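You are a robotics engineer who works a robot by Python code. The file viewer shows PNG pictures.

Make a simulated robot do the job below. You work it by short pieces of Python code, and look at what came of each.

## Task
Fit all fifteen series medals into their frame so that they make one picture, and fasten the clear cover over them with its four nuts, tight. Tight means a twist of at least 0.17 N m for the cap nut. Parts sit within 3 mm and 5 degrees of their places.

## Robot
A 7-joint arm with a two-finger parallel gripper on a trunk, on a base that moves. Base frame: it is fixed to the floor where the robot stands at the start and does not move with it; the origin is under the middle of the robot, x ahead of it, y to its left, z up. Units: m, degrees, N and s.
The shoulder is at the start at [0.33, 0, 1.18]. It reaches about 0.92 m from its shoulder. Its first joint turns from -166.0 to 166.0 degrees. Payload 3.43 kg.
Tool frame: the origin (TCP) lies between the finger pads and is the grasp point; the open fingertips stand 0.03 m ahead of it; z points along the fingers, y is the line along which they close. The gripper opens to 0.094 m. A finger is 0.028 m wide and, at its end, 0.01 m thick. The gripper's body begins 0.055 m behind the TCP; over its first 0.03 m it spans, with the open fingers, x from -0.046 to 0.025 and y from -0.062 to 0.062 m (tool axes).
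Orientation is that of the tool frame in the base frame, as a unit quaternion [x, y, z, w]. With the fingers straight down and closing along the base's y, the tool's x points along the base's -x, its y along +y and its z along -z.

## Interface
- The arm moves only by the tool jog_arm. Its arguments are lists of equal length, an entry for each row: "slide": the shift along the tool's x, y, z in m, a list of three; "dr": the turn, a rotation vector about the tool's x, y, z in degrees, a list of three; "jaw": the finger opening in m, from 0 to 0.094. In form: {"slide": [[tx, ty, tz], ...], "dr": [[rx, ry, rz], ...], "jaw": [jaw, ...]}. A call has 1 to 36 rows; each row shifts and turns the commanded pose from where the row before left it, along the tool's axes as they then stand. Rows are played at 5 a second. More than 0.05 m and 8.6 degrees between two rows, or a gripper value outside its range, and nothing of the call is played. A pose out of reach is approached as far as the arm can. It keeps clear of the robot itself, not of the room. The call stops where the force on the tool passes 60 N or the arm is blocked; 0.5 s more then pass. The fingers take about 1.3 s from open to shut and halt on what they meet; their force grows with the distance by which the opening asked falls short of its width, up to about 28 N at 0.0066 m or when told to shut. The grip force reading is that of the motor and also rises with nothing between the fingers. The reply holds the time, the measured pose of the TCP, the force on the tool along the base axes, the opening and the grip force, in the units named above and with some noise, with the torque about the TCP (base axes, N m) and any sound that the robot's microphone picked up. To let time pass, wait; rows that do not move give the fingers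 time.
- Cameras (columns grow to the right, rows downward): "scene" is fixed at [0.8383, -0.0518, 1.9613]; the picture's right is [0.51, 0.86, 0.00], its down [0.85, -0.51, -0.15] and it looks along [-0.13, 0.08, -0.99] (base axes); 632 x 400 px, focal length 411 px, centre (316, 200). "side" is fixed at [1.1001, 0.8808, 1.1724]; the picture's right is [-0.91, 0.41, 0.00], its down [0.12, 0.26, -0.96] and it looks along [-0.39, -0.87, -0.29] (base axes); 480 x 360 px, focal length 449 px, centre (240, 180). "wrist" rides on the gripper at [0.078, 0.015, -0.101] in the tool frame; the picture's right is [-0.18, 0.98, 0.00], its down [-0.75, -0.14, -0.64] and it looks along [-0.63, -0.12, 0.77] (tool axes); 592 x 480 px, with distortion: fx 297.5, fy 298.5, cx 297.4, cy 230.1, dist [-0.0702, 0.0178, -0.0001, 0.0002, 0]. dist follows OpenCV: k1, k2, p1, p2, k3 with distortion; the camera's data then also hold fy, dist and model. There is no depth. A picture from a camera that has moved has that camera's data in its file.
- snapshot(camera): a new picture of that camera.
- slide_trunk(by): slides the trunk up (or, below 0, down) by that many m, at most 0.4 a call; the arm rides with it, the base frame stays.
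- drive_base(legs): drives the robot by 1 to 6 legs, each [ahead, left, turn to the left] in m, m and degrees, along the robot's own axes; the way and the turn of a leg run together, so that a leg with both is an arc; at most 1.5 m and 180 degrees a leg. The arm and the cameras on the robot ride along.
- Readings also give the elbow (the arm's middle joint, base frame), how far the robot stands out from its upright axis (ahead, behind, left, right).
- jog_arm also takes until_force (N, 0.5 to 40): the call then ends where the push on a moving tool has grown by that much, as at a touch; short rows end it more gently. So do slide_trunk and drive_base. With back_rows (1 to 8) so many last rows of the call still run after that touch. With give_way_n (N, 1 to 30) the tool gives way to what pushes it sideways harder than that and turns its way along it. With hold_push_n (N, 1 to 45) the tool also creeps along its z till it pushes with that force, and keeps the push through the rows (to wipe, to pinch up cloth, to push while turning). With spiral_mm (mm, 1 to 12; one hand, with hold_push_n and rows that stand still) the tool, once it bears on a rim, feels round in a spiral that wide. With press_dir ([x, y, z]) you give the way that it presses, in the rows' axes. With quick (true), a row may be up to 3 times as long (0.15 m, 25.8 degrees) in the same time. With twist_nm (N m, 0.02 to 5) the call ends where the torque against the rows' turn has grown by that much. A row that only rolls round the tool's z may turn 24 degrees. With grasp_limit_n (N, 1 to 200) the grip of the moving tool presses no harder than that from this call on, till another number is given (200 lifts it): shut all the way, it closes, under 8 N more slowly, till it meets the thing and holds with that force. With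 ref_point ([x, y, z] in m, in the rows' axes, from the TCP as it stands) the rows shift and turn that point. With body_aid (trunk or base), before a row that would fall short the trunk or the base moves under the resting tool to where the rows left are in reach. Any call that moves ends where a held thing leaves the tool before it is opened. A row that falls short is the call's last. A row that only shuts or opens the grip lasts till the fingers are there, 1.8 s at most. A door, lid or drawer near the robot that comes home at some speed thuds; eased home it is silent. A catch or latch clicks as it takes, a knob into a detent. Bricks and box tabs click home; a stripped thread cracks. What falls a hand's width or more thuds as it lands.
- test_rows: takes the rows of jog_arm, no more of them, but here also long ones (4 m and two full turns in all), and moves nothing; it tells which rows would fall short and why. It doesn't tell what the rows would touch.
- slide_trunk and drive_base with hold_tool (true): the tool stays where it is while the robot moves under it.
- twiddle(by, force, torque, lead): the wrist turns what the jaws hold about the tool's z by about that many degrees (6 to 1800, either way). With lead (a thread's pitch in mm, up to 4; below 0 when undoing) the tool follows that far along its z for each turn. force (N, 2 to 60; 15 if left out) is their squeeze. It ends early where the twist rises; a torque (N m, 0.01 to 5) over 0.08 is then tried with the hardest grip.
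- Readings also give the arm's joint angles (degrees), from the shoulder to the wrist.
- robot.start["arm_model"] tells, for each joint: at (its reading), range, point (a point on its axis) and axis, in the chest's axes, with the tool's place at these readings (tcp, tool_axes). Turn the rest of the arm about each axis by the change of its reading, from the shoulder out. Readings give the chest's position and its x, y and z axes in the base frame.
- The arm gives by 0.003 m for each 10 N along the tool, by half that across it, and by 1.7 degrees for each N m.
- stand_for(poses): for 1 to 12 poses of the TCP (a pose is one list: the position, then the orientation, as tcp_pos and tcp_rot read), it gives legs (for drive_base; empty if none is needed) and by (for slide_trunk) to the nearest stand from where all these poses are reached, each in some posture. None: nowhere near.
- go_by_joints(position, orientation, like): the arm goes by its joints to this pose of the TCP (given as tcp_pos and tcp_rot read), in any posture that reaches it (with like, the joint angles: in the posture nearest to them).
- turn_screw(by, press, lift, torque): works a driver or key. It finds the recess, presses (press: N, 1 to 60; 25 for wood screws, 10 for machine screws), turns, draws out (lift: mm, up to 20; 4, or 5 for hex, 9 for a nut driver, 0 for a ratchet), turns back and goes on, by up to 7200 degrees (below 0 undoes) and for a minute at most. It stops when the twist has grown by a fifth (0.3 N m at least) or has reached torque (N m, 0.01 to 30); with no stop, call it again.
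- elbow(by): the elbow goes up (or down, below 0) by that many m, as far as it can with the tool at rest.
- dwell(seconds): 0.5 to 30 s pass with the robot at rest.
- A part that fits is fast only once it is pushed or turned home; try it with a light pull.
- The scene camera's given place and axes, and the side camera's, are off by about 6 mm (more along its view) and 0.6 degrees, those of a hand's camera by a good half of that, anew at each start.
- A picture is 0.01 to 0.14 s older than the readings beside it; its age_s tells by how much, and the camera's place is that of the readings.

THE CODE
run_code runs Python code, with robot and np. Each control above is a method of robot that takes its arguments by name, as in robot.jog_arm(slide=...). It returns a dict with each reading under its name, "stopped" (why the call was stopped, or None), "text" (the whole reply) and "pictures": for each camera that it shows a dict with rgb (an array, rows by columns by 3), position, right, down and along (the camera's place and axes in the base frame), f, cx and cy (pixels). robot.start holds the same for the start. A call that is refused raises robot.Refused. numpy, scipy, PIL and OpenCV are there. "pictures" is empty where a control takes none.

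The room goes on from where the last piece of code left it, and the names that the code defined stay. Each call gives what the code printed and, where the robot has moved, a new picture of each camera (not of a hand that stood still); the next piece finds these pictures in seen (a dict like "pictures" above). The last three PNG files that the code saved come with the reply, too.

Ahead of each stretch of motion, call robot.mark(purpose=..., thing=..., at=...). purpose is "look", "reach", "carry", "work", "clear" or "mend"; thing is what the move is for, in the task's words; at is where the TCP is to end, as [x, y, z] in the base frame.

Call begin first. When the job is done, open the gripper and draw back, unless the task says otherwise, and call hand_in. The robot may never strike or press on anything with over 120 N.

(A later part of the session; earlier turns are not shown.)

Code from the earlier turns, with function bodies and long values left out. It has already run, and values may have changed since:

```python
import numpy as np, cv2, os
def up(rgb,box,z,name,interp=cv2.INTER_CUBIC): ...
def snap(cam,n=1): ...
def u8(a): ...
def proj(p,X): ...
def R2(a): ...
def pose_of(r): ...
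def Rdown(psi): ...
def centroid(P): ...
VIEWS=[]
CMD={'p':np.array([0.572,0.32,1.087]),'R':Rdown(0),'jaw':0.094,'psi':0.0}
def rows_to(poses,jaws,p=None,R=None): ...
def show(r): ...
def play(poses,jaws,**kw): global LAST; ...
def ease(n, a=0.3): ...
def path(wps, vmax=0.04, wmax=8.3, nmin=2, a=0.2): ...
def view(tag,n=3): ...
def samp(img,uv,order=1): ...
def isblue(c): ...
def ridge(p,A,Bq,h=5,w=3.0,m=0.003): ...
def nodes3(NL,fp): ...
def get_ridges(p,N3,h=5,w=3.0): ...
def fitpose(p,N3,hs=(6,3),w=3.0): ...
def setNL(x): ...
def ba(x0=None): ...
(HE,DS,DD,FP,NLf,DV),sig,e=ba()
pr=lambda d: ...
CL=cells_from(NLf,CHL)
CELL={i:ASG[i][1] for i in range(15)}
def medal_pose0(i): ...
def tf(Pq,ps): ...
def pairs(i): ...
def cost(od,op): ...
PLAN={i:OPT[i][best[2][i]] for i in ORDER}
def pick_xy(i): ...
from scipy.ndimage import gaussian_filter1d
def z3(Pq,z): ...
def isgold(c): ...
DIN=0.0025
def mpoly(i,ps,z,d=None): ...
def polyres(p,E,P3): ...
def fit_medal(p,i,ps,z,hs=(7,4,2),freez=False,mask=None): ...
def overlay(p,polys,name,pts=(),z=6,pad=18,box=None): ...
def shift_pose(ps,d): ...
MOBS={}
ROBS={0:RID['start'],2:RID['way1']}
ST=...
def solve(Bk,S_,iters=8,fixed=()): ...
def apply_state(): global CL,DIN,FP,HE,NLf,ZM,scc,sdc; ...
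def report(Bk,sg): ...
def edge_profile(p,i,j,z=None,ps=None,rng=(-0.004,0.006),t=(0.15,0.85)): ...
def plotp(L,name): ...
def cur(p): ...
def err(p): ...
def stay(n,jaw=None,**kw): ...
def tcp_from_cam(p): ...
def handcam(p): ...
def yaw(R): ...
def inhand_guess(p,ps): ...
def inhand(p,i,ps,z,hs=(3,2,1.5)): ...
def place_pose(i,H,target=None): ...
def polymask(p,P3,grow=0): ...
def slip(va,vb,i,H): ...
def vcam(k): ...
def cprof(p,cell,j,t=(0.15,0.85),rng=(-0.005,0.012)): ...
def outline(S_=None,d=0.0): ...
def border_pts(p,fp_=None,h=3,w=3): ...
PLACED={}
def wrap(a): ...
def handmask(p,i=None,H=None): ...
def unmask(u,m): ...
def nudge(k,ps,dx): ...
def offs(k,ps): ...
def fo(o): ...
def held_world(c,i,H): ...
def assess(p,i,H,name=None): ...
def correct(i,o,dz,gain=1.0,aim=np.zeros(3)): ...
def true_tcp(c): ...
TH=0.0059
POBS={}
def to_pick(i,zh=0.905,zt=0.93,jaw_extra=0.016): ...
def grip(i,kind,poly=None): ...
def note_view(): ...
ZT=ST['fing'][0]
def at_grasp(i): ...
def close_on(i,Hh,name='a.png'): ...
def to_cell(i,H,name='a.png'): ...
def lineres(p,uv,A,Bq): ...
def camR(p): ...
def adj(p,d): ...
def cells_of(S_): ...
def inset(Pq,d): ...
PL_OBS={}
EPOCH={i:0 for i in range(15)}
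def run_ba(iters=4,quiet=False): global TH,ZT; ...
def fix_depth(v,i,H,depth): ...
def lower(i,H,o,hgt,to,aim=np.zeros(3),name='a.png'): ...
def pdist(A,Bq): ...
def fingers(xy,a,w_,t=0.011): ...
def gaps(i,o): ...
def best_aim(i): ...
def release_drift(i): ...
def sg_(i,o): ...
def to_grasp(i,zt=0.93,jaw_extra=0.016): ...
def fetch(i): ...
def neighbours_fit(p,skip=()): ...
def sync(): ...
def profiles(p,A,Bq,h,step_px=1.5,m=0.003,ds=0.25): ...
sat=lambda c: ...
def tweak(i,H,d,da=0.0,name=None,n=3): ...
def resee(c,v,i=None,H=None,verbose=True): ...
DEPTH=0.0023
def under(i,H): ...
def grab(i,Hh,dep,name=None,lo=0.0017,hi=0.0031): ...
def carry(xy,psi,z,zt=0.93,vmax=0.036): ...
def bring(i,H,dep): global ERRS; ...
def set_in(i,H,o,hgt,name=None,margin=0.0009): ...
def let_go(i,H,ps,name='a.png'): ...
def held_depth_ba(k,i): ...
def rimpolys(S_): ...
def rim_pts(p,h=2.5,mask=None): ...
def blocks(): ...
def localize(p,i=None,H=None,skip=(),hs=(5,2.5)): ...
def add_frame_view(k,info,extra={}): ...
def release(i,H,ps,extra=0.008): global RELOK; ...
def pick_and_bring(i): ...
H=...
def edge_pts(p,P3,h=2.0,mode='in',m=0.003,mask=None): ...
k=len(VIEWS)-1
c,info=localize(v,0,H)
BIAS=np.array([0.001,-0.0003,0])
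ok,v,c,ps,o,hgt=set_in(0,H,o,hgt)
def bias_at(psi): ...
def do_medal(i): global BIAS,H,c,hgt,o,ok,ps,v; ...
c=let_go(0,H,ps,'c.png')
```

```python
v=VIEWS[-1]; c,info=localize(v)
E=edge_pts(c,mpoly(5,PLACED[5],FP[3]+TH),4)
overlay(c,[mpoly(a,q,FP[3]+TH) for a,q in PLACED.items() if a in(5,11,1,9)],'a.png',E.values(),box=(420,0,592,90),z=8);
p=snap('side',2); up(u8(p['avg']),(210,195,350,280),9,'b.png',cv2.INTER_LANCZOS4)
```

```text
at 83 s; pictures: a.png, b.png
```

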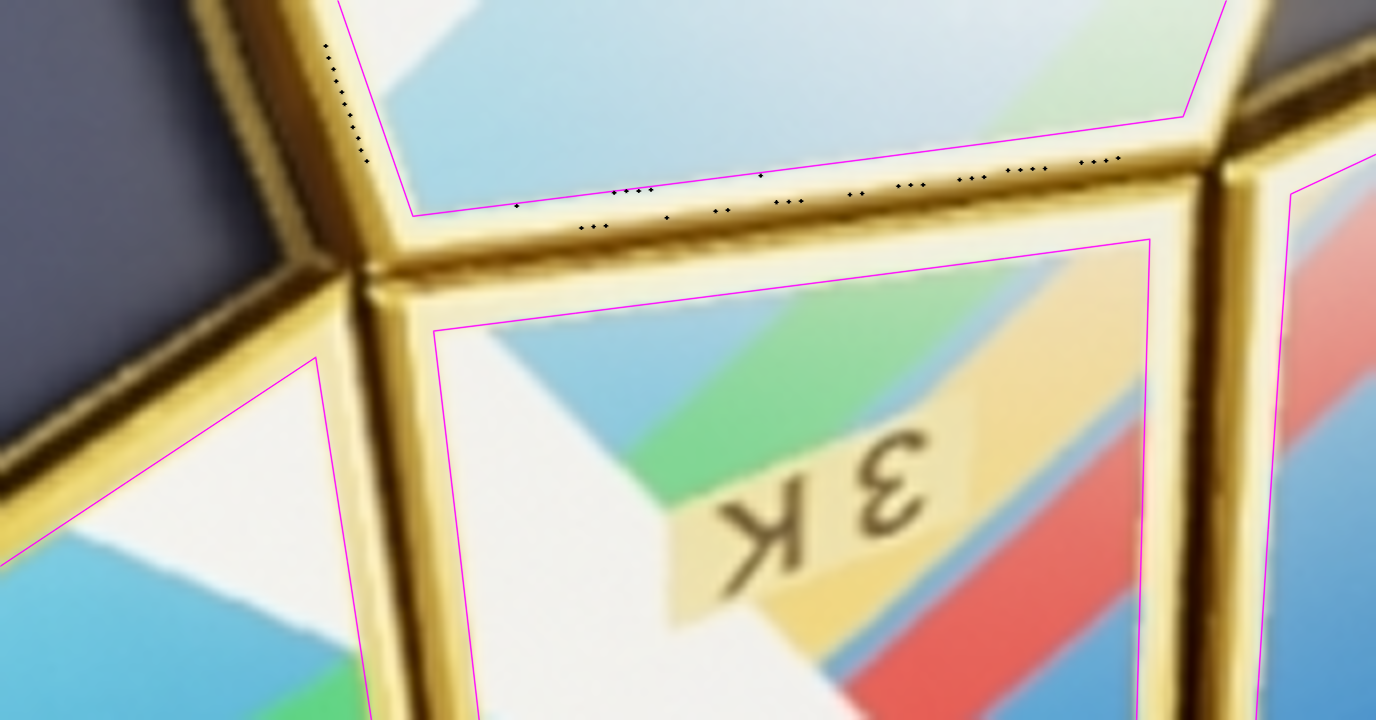

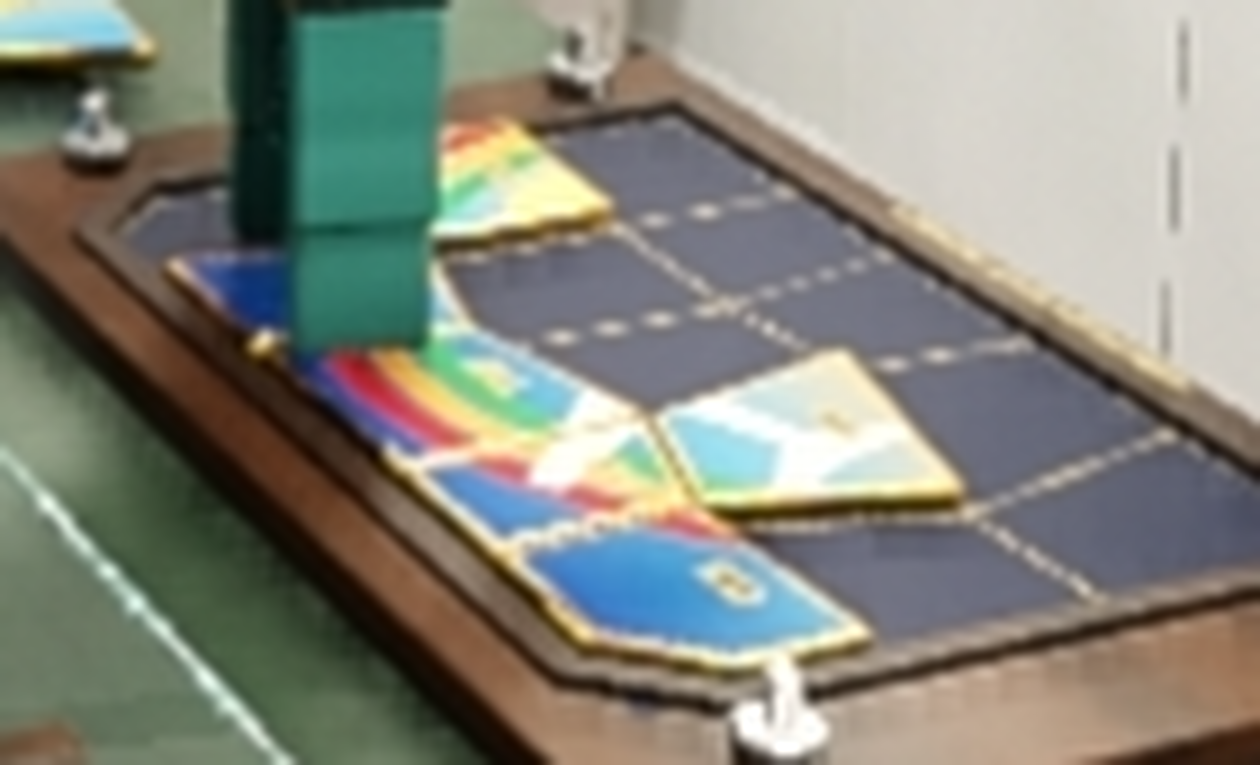

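```python
def to_grasp(i,zt=0.93,jaw_extra=0.016):
    xy,a,wd=pick_xy(i); xy=xy-bias_at(a)[:2]*0.8; p0=CMD['p']; a0=CMD['psi']; d=np.r_[xy-p0[:2],0]; L=np.linalg.norm(d); f1=min(0.25,0.035/L); zg=ZM-DEPTH+ZT-0.0002
    robot.mark(purpose='reach',thing='medal %d'%i,at=[float(xy[0]),float(xy[1]),float(zg)])
    w=[(p0+[0,0,0.014],a0),(np.r_[(p0+d*f1)[:2],zt-0.008],a0+(a-a0)*f1*0.7),(np.r_[(p0+d*0.5)[:2],zt+0.008],(a0+a)/2),(np.r_[(p0+d*(1-f1))[:2],zt-0.004],a-(a-a0)*f1*0.5),(np.r_[xy,zg+0.022],a)]
    Q=path(w,0.038); n=len(Q)
    Q=np.vstack([Q[:-1]]+[np.r_[xy,zg+dz,a] for dz in(0.02,0.010,0.003,0,0)])
    poses=[(q[:3],Rdown(q[3])) for q in Q]; jaws=[CMD['jaw'] if k<0.3*n else round(wd+jaw_extra,3) for k in range(len(Q))]
    t=robot.test_rows(**rows_to(poses,jaws)); assert 'every row is in reach' in t['text'],t['text']
    r=play(poses,jaws); CMD['psi']=a; return r
grab.__defaults__=(None,0.0014,0.0031); DEPTH=0.0022
_rb=run_ba
def run_ba(iters=4,quiet=True):
    global TH,ZT
    if not quiet: return _rb(iters)
    sg=solve(blocks(),ST,iters); apply_state(); TH=ST['th'][0]; ZT=ST['fing'][0]; return sg
do_medal(4)
```

```text
bias [ 0.77 -1.42  0.  ]
t 86.5 p [ 0.8479 -0.1314  0.8739] dp_mm [0.4 0.5 3. ] dR [ 0.11 -0.12 -0.38] F [0.1, 0.3, -0.5] T [-0.02, -0.03, -0.02] w 0.0648 g 0.0 q [-28.8, 72.2, 83.0, 80.6, -71.1, -93.8, -41.3] ch [0.3302, 0.0012, 1.1772] stop None
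["joints allow a turn about the tool's z of: [210.0, -140.0]"]
settled: dp [ 0.2  -0.45  2.46] dR [ 0.19 -0.21 -0.46] tcp [ 0.8477 -0.1323  0.8734]
  seen 3 (1.55, 2.20) mm 0.41 deg 0.08 [26, 36, 9, 0, 51]
before closing: grip point in hand [-0.   0.4] turn 0.3 depth by size 1.16 by reading -0.06 by cmd 2.4 0.1 [46, 59, 27, 45]
depth BA 2.15 size 1.32
t 88.2 p [ 0.8474 -0.1313  0.8738] dp_mm [-0.1  0.6  2.9] dR [ 0.23 -0.02  0.19] F [-0.3, -0.4, 0.1] T [-0.04, 0.01, -0.01] w 0.0482 g 9.2 q [-28.8, 72.2, 82.9, 80.7, -71.1, -93.9, -41.8] ch [0.3302, 0.0012, 1.1772] stop None
['mean force: [-0.03, 0.15, 0.15]', "joints allow a turn about the tool's z of: [210.0, -140.0]"]
held: moved (0.40, -0.38) mm -1.01 deg depth 1.48 expected 1.73 0.1 [23, 58, 26, 48]
  seen 3 (-0.06, 1.05) mm -0.30 deg 0.12 [26, 37, 9, 0, 49]
held depth by BA 0.0011029795706332113
t 92.8 p [0.7293 0.334  0.8893] dp_mm [1.1 0.  1.3] dR [-0.09  0.24  0.07] F [-0.8, 0.1, -0.8] T [0.0, 0.02, 0.04] w 0.0479 g 11.1 q [-84.7, 74.4, 84.3, 84.5, -74.0, -94.2, -92.3] ch [0.3301, 0.0014, 1.1774] stop None
["joints allow a turn about the tool's z of: [210.0, -90.0]"]
slip (0.682, [[-95.86, -73.18], [-59.45, -77.05], [-73.04, -39.32], [-98.66, -41.62]])
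in hand now (0.22, -0.10) mm 0.08 deg depth 1.16 0.14 [12, 44, 27, 14]
   medal 11 (-0.42, 0.22) mm 0.15 deg  0.12 [47, 59, 46, 41]
   medal 1 (-0.59, 0.92) mm 0.93 deg  0.08 [14, 0, 0, 50]
   medal 5 (0.63, 0.40) mm 0.20 deg  0.09 [50, 9, 78, 48]
   medal 9 (-0.46, 0.43) mm 0.27 deg  0.08 [3, 34, 45, 0, 0]
loc (array([1.2 , 0.36, 0.56]), array([-0.03, -0.  ,  0.03])) 77 (128, 79) {11: '(0.03, 0.01) mm -0.01 deg', 1: '(0.04, 0.07) mm 0.05 deg', 5: '(0.06, 0.09) mm 0.04 deg', 9: '(0.04, 0.02) mm 0.04 deg'} 0.1
 held medal off (0.29, 0.29) mm 0.12 deg bottom above floor [10.41 10.45 10.64 10.62]
depth 1.21 aim (-0.30, 0.25) mm 0.15 deg [(9, np.float64(0.6)), (9, np.float64(0.6)), (5, np.float64(0.5)), (5, np.float64(0.6)), ('rim', np.float64(0.4)), ('rim', np.float64(0.3))]
true-cmd [ 1.55 -1.57  0.2 ]
t 93.8 p [0.7288 0.334  0.8831] dp_mm [0.9 0.1 1.5] dR [-0.09  0.24  0.03] F [0.4, 0.5, -0.8] T [-0.01, 0.02, -0.02] w 0.0479 g 10.5 q [-84.8, 73.8, 84.6, 84.3, -73.4, -93.7, -92.1] ch [0.3301, 0.0014, 1.1774] stop None
['mean force: [0.2, 0.08, -1.29]', "joints allow a turn about the tool's z of: [220.0, -90.0]"]
slip (1.0, [[-0.02, -0.01], [-0.02, -0.01], [-0.02, -0.01], [-0.02, -0.01]])
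loc (array([ 1.63, -0.52,  0.08]), array([-0.03,  0.04,  0.02])) 79 (133, 84) {11: '(0.01, 0.02) mm -0.07 deg', 1: '(0.04, 0.07) mm 0.04 deg', 5: '(0.03, 0.05) mm -0.02 deg', 9: '(0.02, 0.02) mm -0.01 deg'} 0.1
 held medal off (0.40, 0.37) mm 0.09 deg bottom above floor [3.57 3.64 3.79 3.73]
true-cmd [ 1.97 -1.39 -0.2 ] hmin 3.1 vs aim (0.70, 0.11) mm -0.07 deg [(9, np.float64(-0.2)), (9, np.float64(-0.0)), (5, np.float64(0.8)), (5, np.float64(0.9)), ('rim', np.float64(0.3)), ('rim', np.float64(0.2))]
t 94.5 p [0.7287 0.334  0.883 ] dp_mm [1.1 0.2 1.3] dR [-0.09  0.24 -0.03] F [-0.2, -0.7, -1.1] T [0.01, -0.01, 0.02] w 0.0479 g 11.0 q [-84.8, 73.8, 84.6, 84.3, -73.4, -93.7, -92.1] ch [0.3301, 0.0014, 1.1774] stop None
['mean force: [0.05, -0.09, -1.14]', "joints allow a turn about the tool's z of: [220.0, -90.0]"]
slip (1.0, [[-0.0, -0.01], [-0.02, -0.0], [-0.02, -0.02], [-0.0, -0.02]])
loc (array([ 1.57, -0.56,  0.05]), array([-0.04,  0.04,  0.02])) 76 (133, 84) {11: '(0.02, 0.02) mm -0.06 deg', 1: '(0.04, 0.07) mm 0.05 deg', 5: '(0.03, 0.05) mm -0.00 deg', 9: '(0.02, 0.01) mm 0.01 deg'} 0.12
 held medal off (0.32, 0.39) mm 0.10 deg bottom above floor [3.54 3.63 3.77 3.71]
true-cmd [ 2.19 -1.33 -0.35] hmin 3.1 vs aim (0.62, 0.13) mm -0.05 deg [(9, np.float64(-0.1)), (9, np.float64(0.0)), (5, np.float64(0.8)), (5, np.float64(0.9)), ('rim', np.float64(0.3)), ('rim', np.float64(0.2))]
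t 95.4 p [0.7285 0.3345 0.8834] dp_mm [0.9 0.7 1.7] dR [-0.09  0.24 -0.03] F [0.2, -0.4, -0.6] T [0.0, 0.01, -0.03] w 0.0539 g 0.0 q [-84.8, 73.8, 84.5, 84.2, -73.4, -93.8, -92.1] ch [0.3301, 0.0014, 1.1775] stop None
['mean force: [-0.11, -0.1, 0.14]', "joints allow a turn about the tool's z of: [220.0, -90.0]"]
released: off (-0.62, -0.45) mm 0.33 deg res 0.12 [18, 46, 27, 9] | free z: dz -0.03 0.12
   medal 11 (-0.53, 0.26) mm 0.12 deg  0.12 [49, 61, 46, 43]
   medal 1 (-0.68, 0.94) mm 0.82 deg  0.05 [14, 0, 0, 50]
   medal 5 (0.48, 0.20) mm 0.11 deg  0.1 [53, 7, 80, 56]
   medal 9 (-0.13, 0.63) mm 0.14 deg moved 0.08 [0, 35, 45, 9, 0]
   medal 4 (-0.62, -0.45) mm 0.32 deg  0.12 [18, 46, 27, 9]
RELOK True
at 95 s; pictures: scene, wrist, side, b.png, a.png
```

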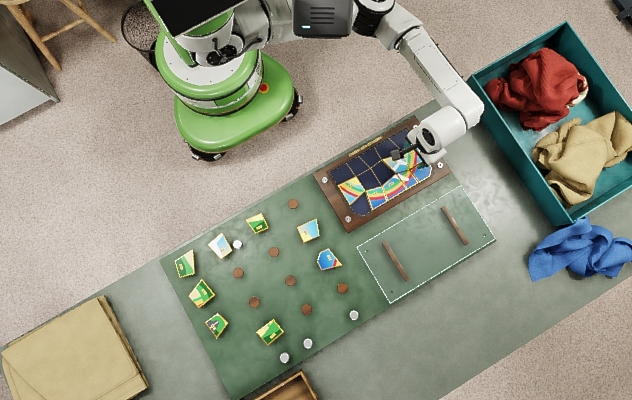

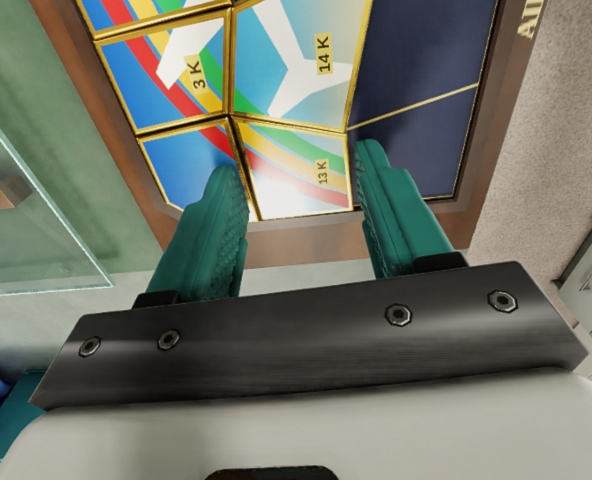

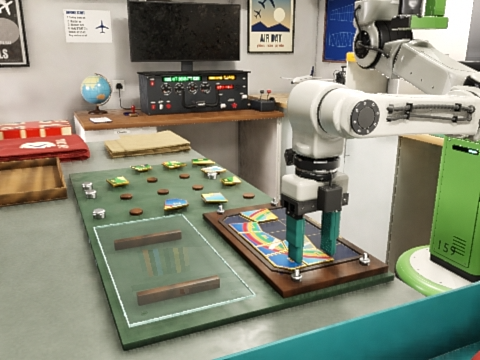

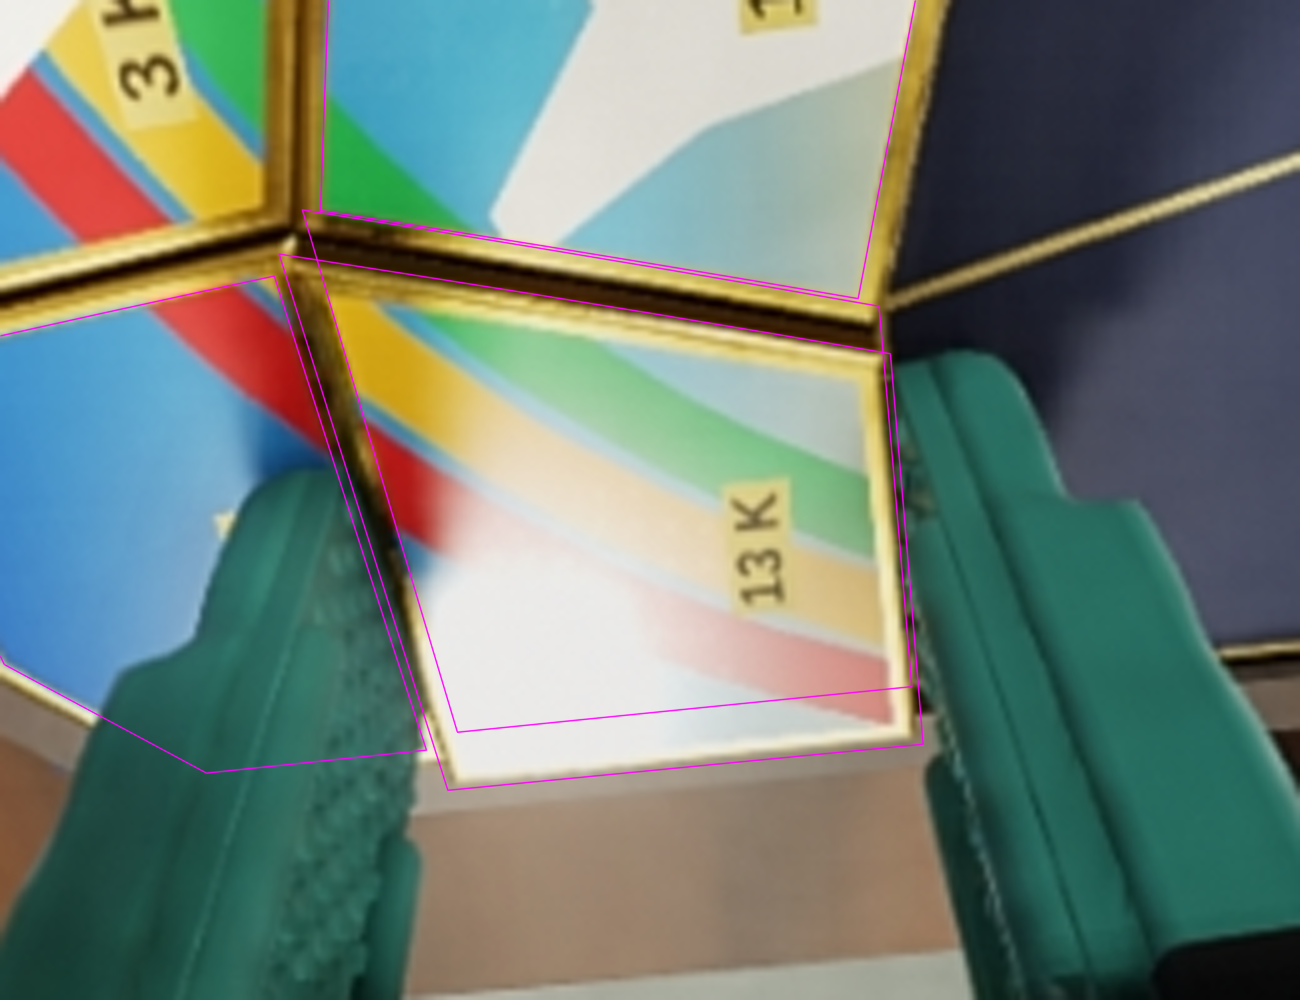

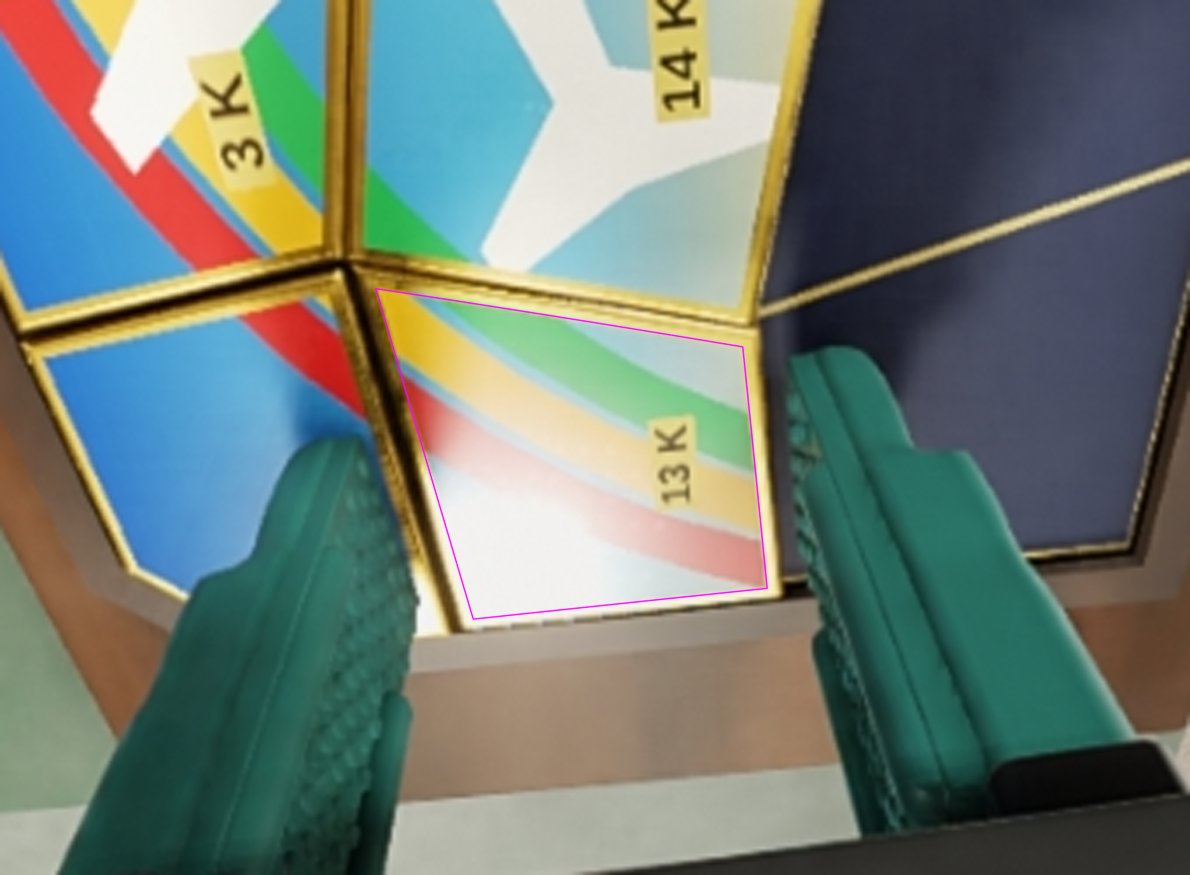

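```python
def slip(va,vb,i,H):
    hc=handcam(va); m=polymask(hc,mpoly(i,H[:3],H[3],DIN+0.0015))
    def prep(a):
        a=a['avg']; a=a/(a.sum(2,keepdims=True)+30); g=[cv2.GaussianBlur(a[...,c],(0,0),0.8) for c in range(3)]
        return np.sqrt(sum(cv2.Sobel(x,cv2.CV_32F,1,0)**2+cv2.Sobel(x,cv2.CV_32F,0,1)**2 for x in g)).astype(np.float32)
    try: cc,Wm=cv2.findTransformECC(prep(va),prep(vb),np.eye(2,3,dtype=np.float32),cv2.MOTION_EUCLIDEAN,(3,100,1e-6),m,1)
    except cv2.error: return None
    c=proj(hc,mpoly(i,H[:3],H[3])); return round(cc,3),round(float(np.abs(c@Wm[:,:2].T+Wm[:,2]-c).max()),2)
def show(r):
    p,R=pose_of(r)
    print('t',r['t'],'p',p,'dp',np.round((p-CMD['p'])*1000,1),'F',r.get('mean force',r['force']),'T',r['wrist_torque'],'w',r['gripper_width'],'g',r['grasp_force'],'q',r['joint angles'],'stop',r['stopped'])
    ex=[l for l in r['text'].split('\n') if l.split(':')[0] not in ('t','tcp_pos','tcp_rot','force','wrist_torque','gripper_width','grasp_force','joint angles','elbow','trunk travel left (down, up)','robot x, y, heading','stands out','chest position','chest axes','mean force',"joints allow a turn about the tool's z of")]
    if ex: print(ex)
def fetch(i):
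    to_grasp(i); v,Hh=at_grasp(i); k=len(VIEWS)-1
    sg=run_ba(4); sync(); dba=ZT+ZM-true_tcp(vcam(k))[0][2]; dsz=ZT+inhand(v,i,Hh[:3],Hh[3],hs=(2,1.5))[0][3]; dep=0.3*dba+0.7*dsz; print('depth BA %.2f size %.2f'%(dba*1000,dsz*1000))
    return v,Hh,dep
grab.__defaults__=(None,0.0015,0.0032); DEPTH=0.0024
do_medal(6)
```

```text
bias [1.36 0.75 0.  ]
t 101.2 p [ 0.8391 -0.3549  0.8706] dp [-0.4 -1.1 -0.2] F [0.3, 0.8, -0.3] T [0.04, 0.03, 0.0] w 0.0608 g 0.0 q [3.9, 76.7, 82.6, 54.5, -74.8, -88.3, -71.0] stop None
settled: dp [ 0.69 -2.57 -0.54] dR [ 0.23 -0.    0.14] tcp [ 0.8401 -0.3564  0.8702]
  seen 10 (0.84, -1.94) mm 0.13 deg 0.07 [6, 0, 13, 81]
before closing: grip point in hand [1.2 0.9] turn -0.5 depth by size 1.69 by reading 3.14 by cmd 2.6 0.14 [31, 38, 16, 42]
depth BA 1.93 size 1.73
t 102.8 p [ 0.8393 -0.3546  0.8711] dp [-0.2 -0.8  0.3] F [0.17, 0.07, -0.1] T [0.0, 0.0, -0.04] w 0.0436 g 11.0 q [4.0, 76.7, 82.6, 54.4, -74.9, -88.4, -70.9] stop None
held: moved (-0.17, -0.83) mm -0.28 deg depth 1.29 expected 1.79 0.15 [30, 40, 15, 43]
held depth by BA None
t 108.2 p [0.6713 0.2381 0.8889] dp [1.6 0.5 0.7] F [-0.1, -0.3, -2.0] T [0.02, 0.0, -0.01] w 0.0436 g 9.7 q [-90.1, 79.8, 94.8, 107.4, -78.8, -88.6, 67.9] stop None
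slip (0.949, 0.47)
in hand now (0.05, -0.02) mm -0.11 deg depth 1.29 0.11 [25, 37, 15, 43]
   medal 11 (-0.43, 0.13) mm 0.29 deg  0.09 [4, 53, 52, 0]
   medal 1 (-0.62, 0.80) mm 0.78 deg  0.09 [71, 25, 49, 56]
   medal 5 (0.57, 0.10) mm 0.04 deg  0.1 [57, 67, 85, 0]
   medal 8 (0.38, 0.45) mm 0.08 deg  0.06 [27, 0, 20, 31]
loc (array([ 1.76, -0.02,  1.36]), array([-0.05, -0.02,  0.04])) 116 (89, 67) {11: '(0.05, -0.06) mm 0.07 deg', 1: '(0.07, -0.01) mm 0.04 deg', 5: '(0.05, -0.07) mm -0.06 deg', 8: '(0.11, -0.01) mm -0.01 deg'} 0.11
 held medal off (0.84, 0.38) mm -0.07 deg bottom above floor [10.37 10.31 10.27 10.36]
depth 1.54 aim (0.10, -0.03) mm 0.00 deg [('rim', np.float64(0.7)), ('rim', np.float64(0.7))]
true-cmd [ 2.01  1.07 -0.34]
t 109.3 p [0.6701 0.2374 0.8827] dp [ 0.9 -0.1  0.6] F [0.25, -0.48, -1.25] T [0.01, 0.01, 0.0] w 0.0436 g 10.7 q [-90.1, 79.3, 95.3, 107.2, -78.2, -88.3, 68.0] stop None
slip (1.0, 0.01)
loc (array([0.72, 0.84, 0.22]), array([-0.06,  0.  , -0.02])) 88 (101, 71) {11: '(0.02, -0.07) mm 0.06 deg', 1: '(0.03, -0.02) mm 0.01 deg', 5: '(0.02, -0.07) mm -0.06 deg', 8: '(0.07, -0.04) mm 0.00 deg'} 0.12
 held medal off (0.71, 0.12) mm -0.10 deg bottom above floor [4.63 4.59 4.53 4.6 ]
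true-cmd [2.43 0.9  0.01] hmin 3.4 vs aim (0.63, -0.07) mm -0.11 deg [('rim', np.float64(1.3)), ('rim', np.float64(1.4))]
t 110.1 p [0.6694 0.238  0.8836] dp [0.2 0.5 1.5] F [0.02, -0.14, -0.28] T [0.02, -0.01, 0.05] w 0.0496 g 0.1 q [-90.3, 79.3, 95.3, 107.4, -78.1, -88.3, 68.0] stop None
released: off (0.32, -0.67) mm -0.23 deg res 0.2 [24, 34, 29, 36] | free z: dz -0.75 0.11
   medal 11 (-0.48, 0.15) mm 0.26 deg  0.1 [0, 56, 55, 0]
   medal 1 (-0.70, 0.81) mm 0.79 deg  0.09 [74, 28, 50, 57]
   medal 5 (0.55, 0.12) mm 0.04 deg  0.11 [60, 68, 87, 0]
   medal 8 (0.27, 0.45) mm 0.07 deg  0.06 [21, 0, 14, 30]
   medal 6 (0.32, -0.66) mm -0.22 deg  0.22 [24, 35, 28, 35]
RELOK False
at 110 s; pictures: scene, wrist, side, b.png, a.png
```

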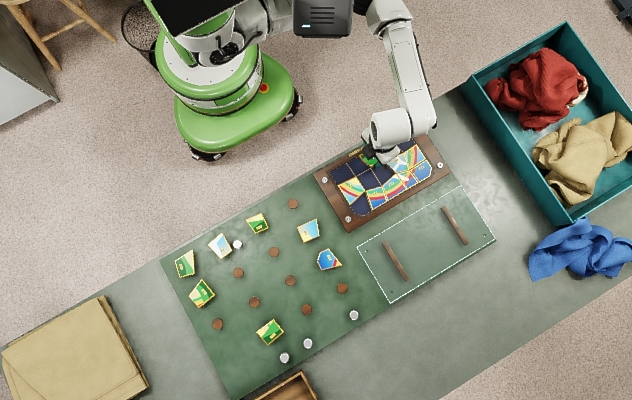

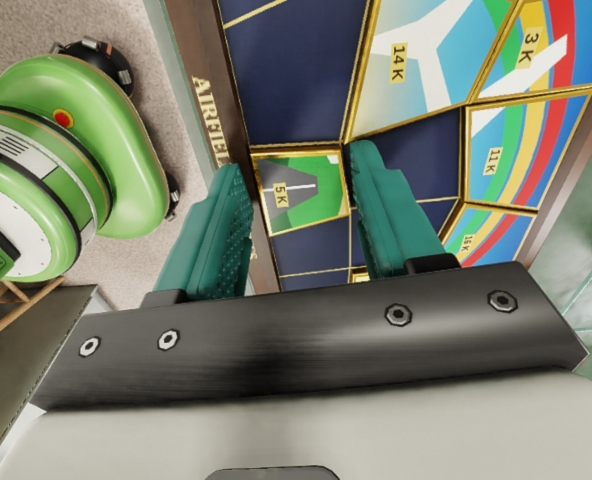

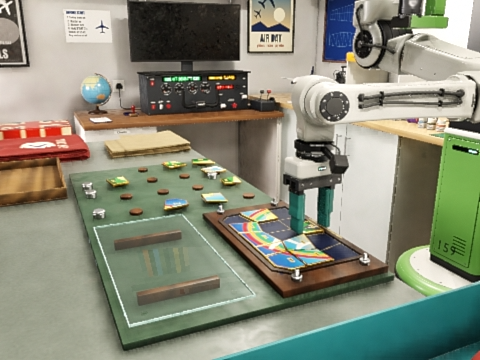

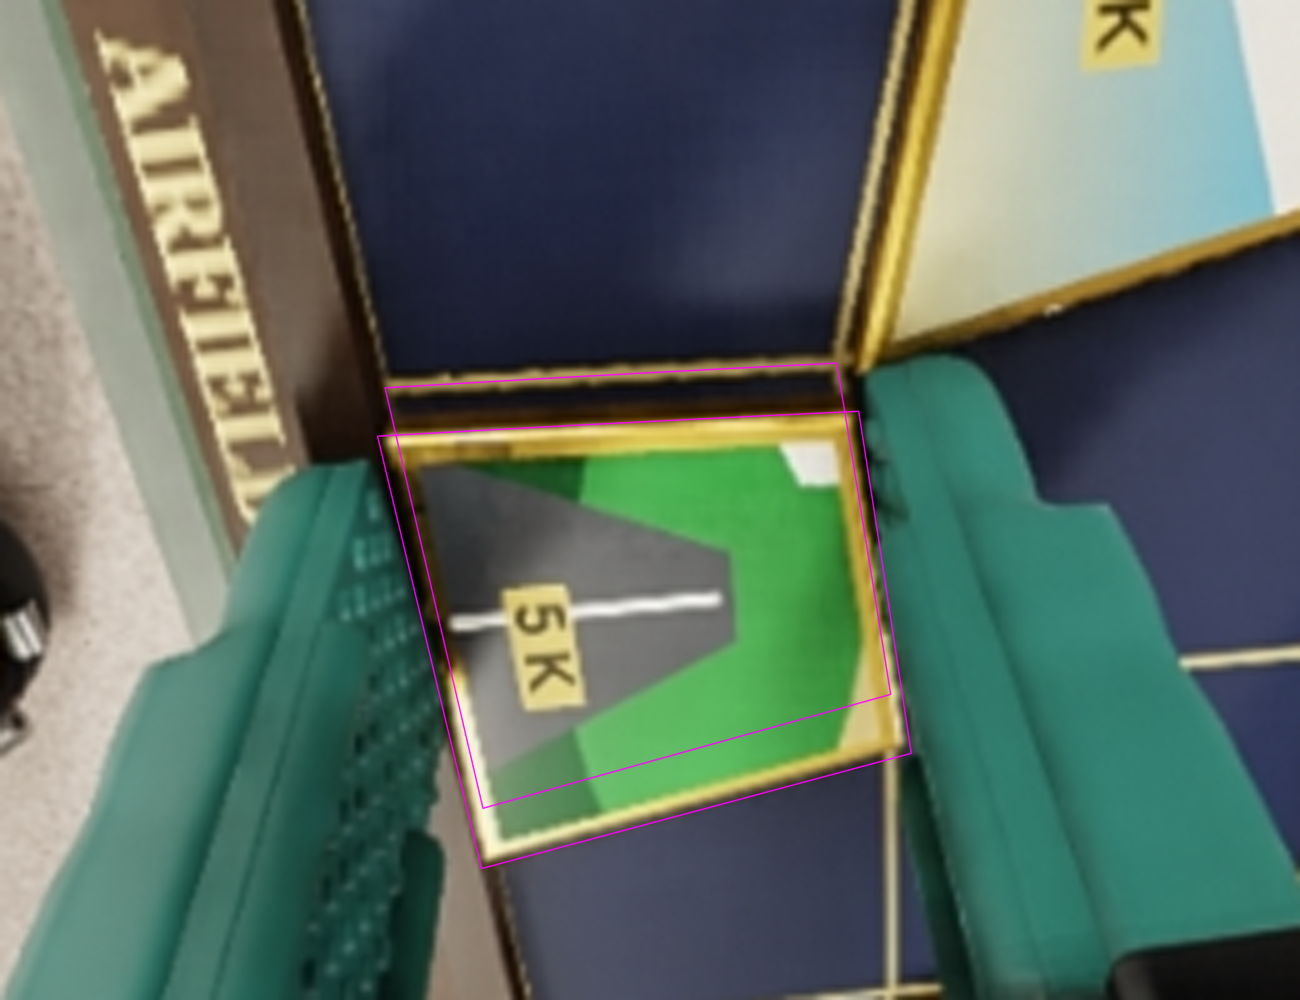

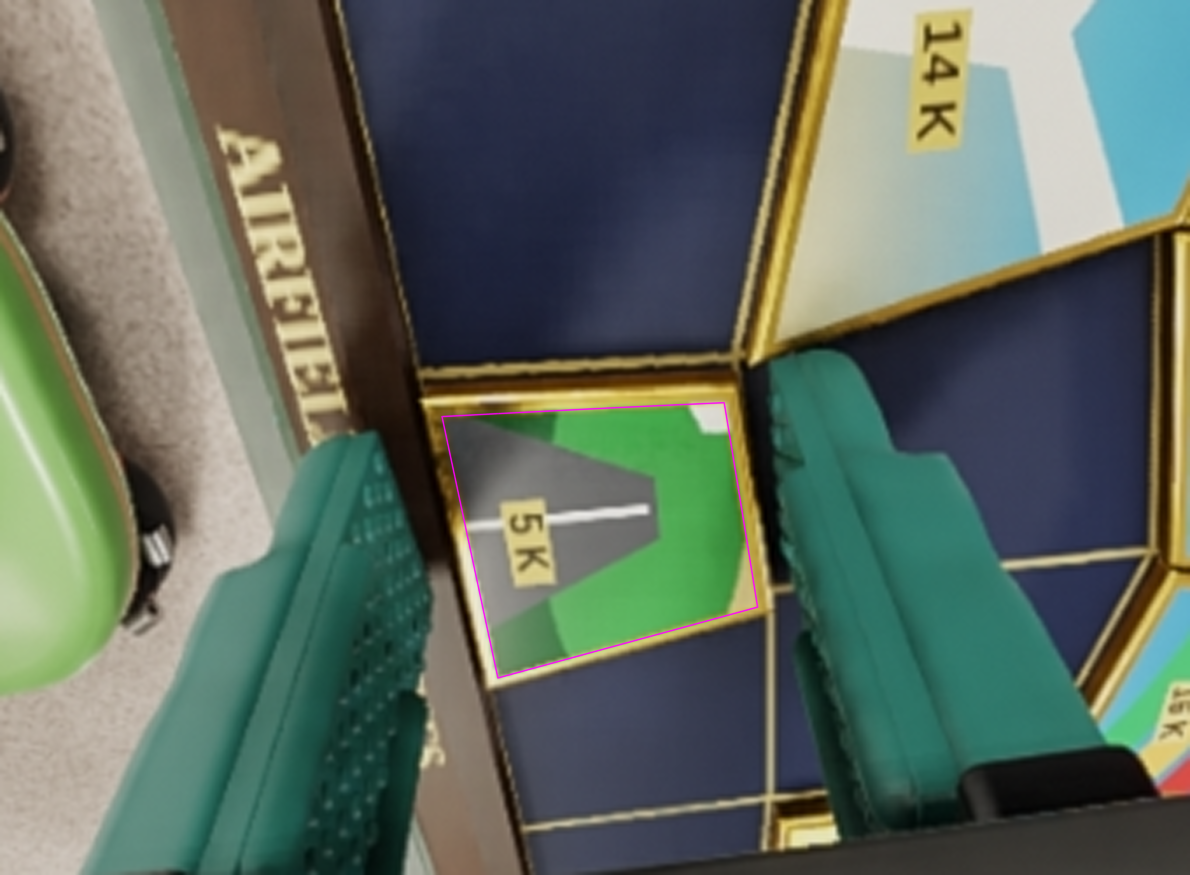

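```python
def release_drift(i):
    c=CL[CELL[i]]; g,ps_,wd,al=grip(i,PLAN[i][0]); u=np.array([np.cos(np.radians(ps_)),np.sin(np.radians(ps_))]); s_=(centroid(c)-g)@u
    return np.r_[np.sign(s_)*u*min(0.0005,0.00007*max(0,al-1.5)),0]
do_medal(14)
```

```text
bias [1.6  0.79 0.  ]
t 115.2 p [ 0.6801 -0.357   0.872 ] dp [-0.6 -0.5  1.3] F [0.3, -0.3, 0.3] T [0.02, -0.01, -0.01] w 0.0649 g 0.1 q [-1.7, 71.5, 85.1, 88.9, -71.3, -94.2, -67.7] stop None
settled: dp [-0.97 -1.53  1.4 ] dR [0.01 0.02 0.07] tcp [ 0.6797 -0.358   0.8721]
  seen 13 (-0.15, -1.26) mm -0.02 deg 0.09 [20, 0, 46, 65]
before closing: grip point in hand [0.6 1.7] turn 1.3 depth by size 1.68 by reading 1.2 by cmd 2.6 0.11 [70, 41, 49, 75]
depth BA 1.62 size 1.69
t 116.8 p [ 0.6803 -0.3569  0.872 ] dp [-0.4 -0.4  1.3] F [-0.2, 0.17, 0.27] T [-0.02, -0.01, -0.02] w 0.0479 g 10.7 q [-1.8, 71.5, 85.1, 88.8, -71.3, -94.3, -67.6] stop None
held: moved (0.52, -1.38) mm 0.39 deg depth 1.67 expected 1.67 0.13 [58, 41, 24, 70]
  seen 13 (-0.19, -1.15) mm -0.04 deg 0.07 [20, 0, 46, 65]
held depth by BA 0.0016251329965716321
t 122.2 p [0.6713 0.2703 0.8898] dp [ 0.7 -0.7  1.9] F [0.3, -0.3, -1.2] T [-0.01, -0.03, 0.0] w 0.0479 g 10.8 q [-91.8, 79.9, 94.5, 103.4, -79.0, -88.0, 86.0] stop None
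slip (0.838, 0.26)
in hand now (0.01, -0.07) mm -0.10 deg depth 1.7 0.12 [57, 21, 30, 55]
   medal 11 (-0.49, 0.21) mm 0.25 deg  0.1 [48, 56, 42, 60]
   medal 1 (-0.69, 0.86) mm 0.85 deg  0.08 [61, 27, 41, 55]
   medal 5 (0.54, 0.20) mm -0.02 deg  0.11 [46, 26, 0, 66]
   medal 9 (0.01, 0.43) mm -0.04 deg moved 0.11 [0, 0, 45, 15, 0]
   medal 8 (0.45, 0.60) mm 0.21 deg  0.06 [27, 0, 18, 31]
   medal 4 (-0.61, -0.56) mm 0.30 deg  0.09 [7, 65, 22, 0]
   medal 6 (0.42, -0.38) mm -0.13 deg  0.07 [3, 17, 26, 0]
loc (array([ 0.51, -0.07, -0.05]), array([-0.04, -0.01,  0.06])) 74 (84, 57) {11: '(0.01, 0.01) mm 0.04 deg', 1: '(0.02, 0.02) mm 0.06 deg', 5: '(0.01, 0.00) mm -0.07 deg', 9: '(0.14, -0.02) mm 0.02 deg', 8: '(0.14, 0.06) mm 0.04 deg', 4: '(-0.01, -0.02) mm 0.01 deg', 6: '(0.05, 0.11) mm 0.02 deg'} 0.1
 held medal off (0.56, -0.94) mm -0.16 deg bottom above floor [10.6  10.51 10.39 10.43]
depth 1.66 aim (0.28, -0.04) mm 0.06 deg [(5, np.float64(1.0)), (5, np.float64(1.0)), (6, np.float64(1.5)), (6, np.float64(1.3)), ('rim', np.float64(0.9)), ('rim', np.float64(0.9))]
true-cmd [ 1.79 -0.11 -0.04]
t 123.3 p [0.6709 0.2712 0.8837] dp [0.5 0.2 1.8] F [0.28, 0.32, -1.41] T [-0.01, 0.0, 0.02] w 0.0479 g 10.7 q [-92.0, 79.4, 94.9, 103.1, -78.5, -87.7, 85.8] stop None
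slip (0.997, 0.11)
loc (array([0.49, 0.38, 0.44]), array([-0.03,  0.02, -0.02])) 9 (88, 56) {11: '(-0.01, -0.06) mm 0.04 deg', 1: '(-0.02, -0.04) mm 0.05 deg', 5: '(-0.03, 0.01) mm -0.08 deg', 9: '(0.21, -0.06) mm 0.04 deg', 8: '(0.06, -0.03) mm -0.00 deg', 4: '(-0.02, -0.01) mm -0.03 deg', 6: '(0.00, 0.13) mm 0.00 deg'} 0.12
 held medal off (-0.18, 0.14) mm 0.30 deg bottom above floor [5.21 5.14 5.03 5.05]
true-cmd [1.36 0.86 0.62] hmin 3.6 vs aim (-0.40, 0.67) mm 0.23 deg [(5, np.float64(1.7)), (5, np.float64(1.5)), (6, np.float64(2.2)), (6, np.float64(1.8)), ('rim', np.float64(0.6)), ('rim', np.float64(0.4))]
t 124.1 p [0.6711 0.2713 0.8834] dp [0.7 0.3 1.5] F [0.12, 0.35, -0.68] T [0.0, -0.01, -0.03] w 0.054 g 0.2 q [-92.0, 79.4, 94.9, 103.0, -78.5, -87.7, 85.9] stop None
released: off (0.02, 0.47) mm 0.27 deg res 0.13 [57, 36, 40, 56] | free z: dz -0.17 0.13
   medal 11 (-0.51, 0.16) mm 0.27 deg  0.09 [22, 56, 43, 61]
   medal 1 (-0.73, 0.81) mm 0.83 deg  0.08 [62, 26, 41, 55]
   medal 5 (0.49, 0.19) mm -0.02 deg  0.12 [47, 21, 44, 68]
   medal 9 (0.01, 0.44) mm 0.14 deg moved 0.06 [0, 0, 58, 20, 0]
   medal 8 (0.32, 0.47) mm 0.02 deg  0.1 [28, 0, 7, 31]
   medal 4 (-0.58, -0.56) mm 0.13 deg  0.11 [10, 68, 23, 0]
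   medal 6 (0.31, -0.67) mm -0.19 deg  0.16 [19, 20, 31, 36]
   medal 14 (0.01, 0.47) mm 0.26 deg  0.13 [58, 36, 40, 56]
RELOK True
at 124 s; pictures: scene, wrist, side, b.png, a.png
```

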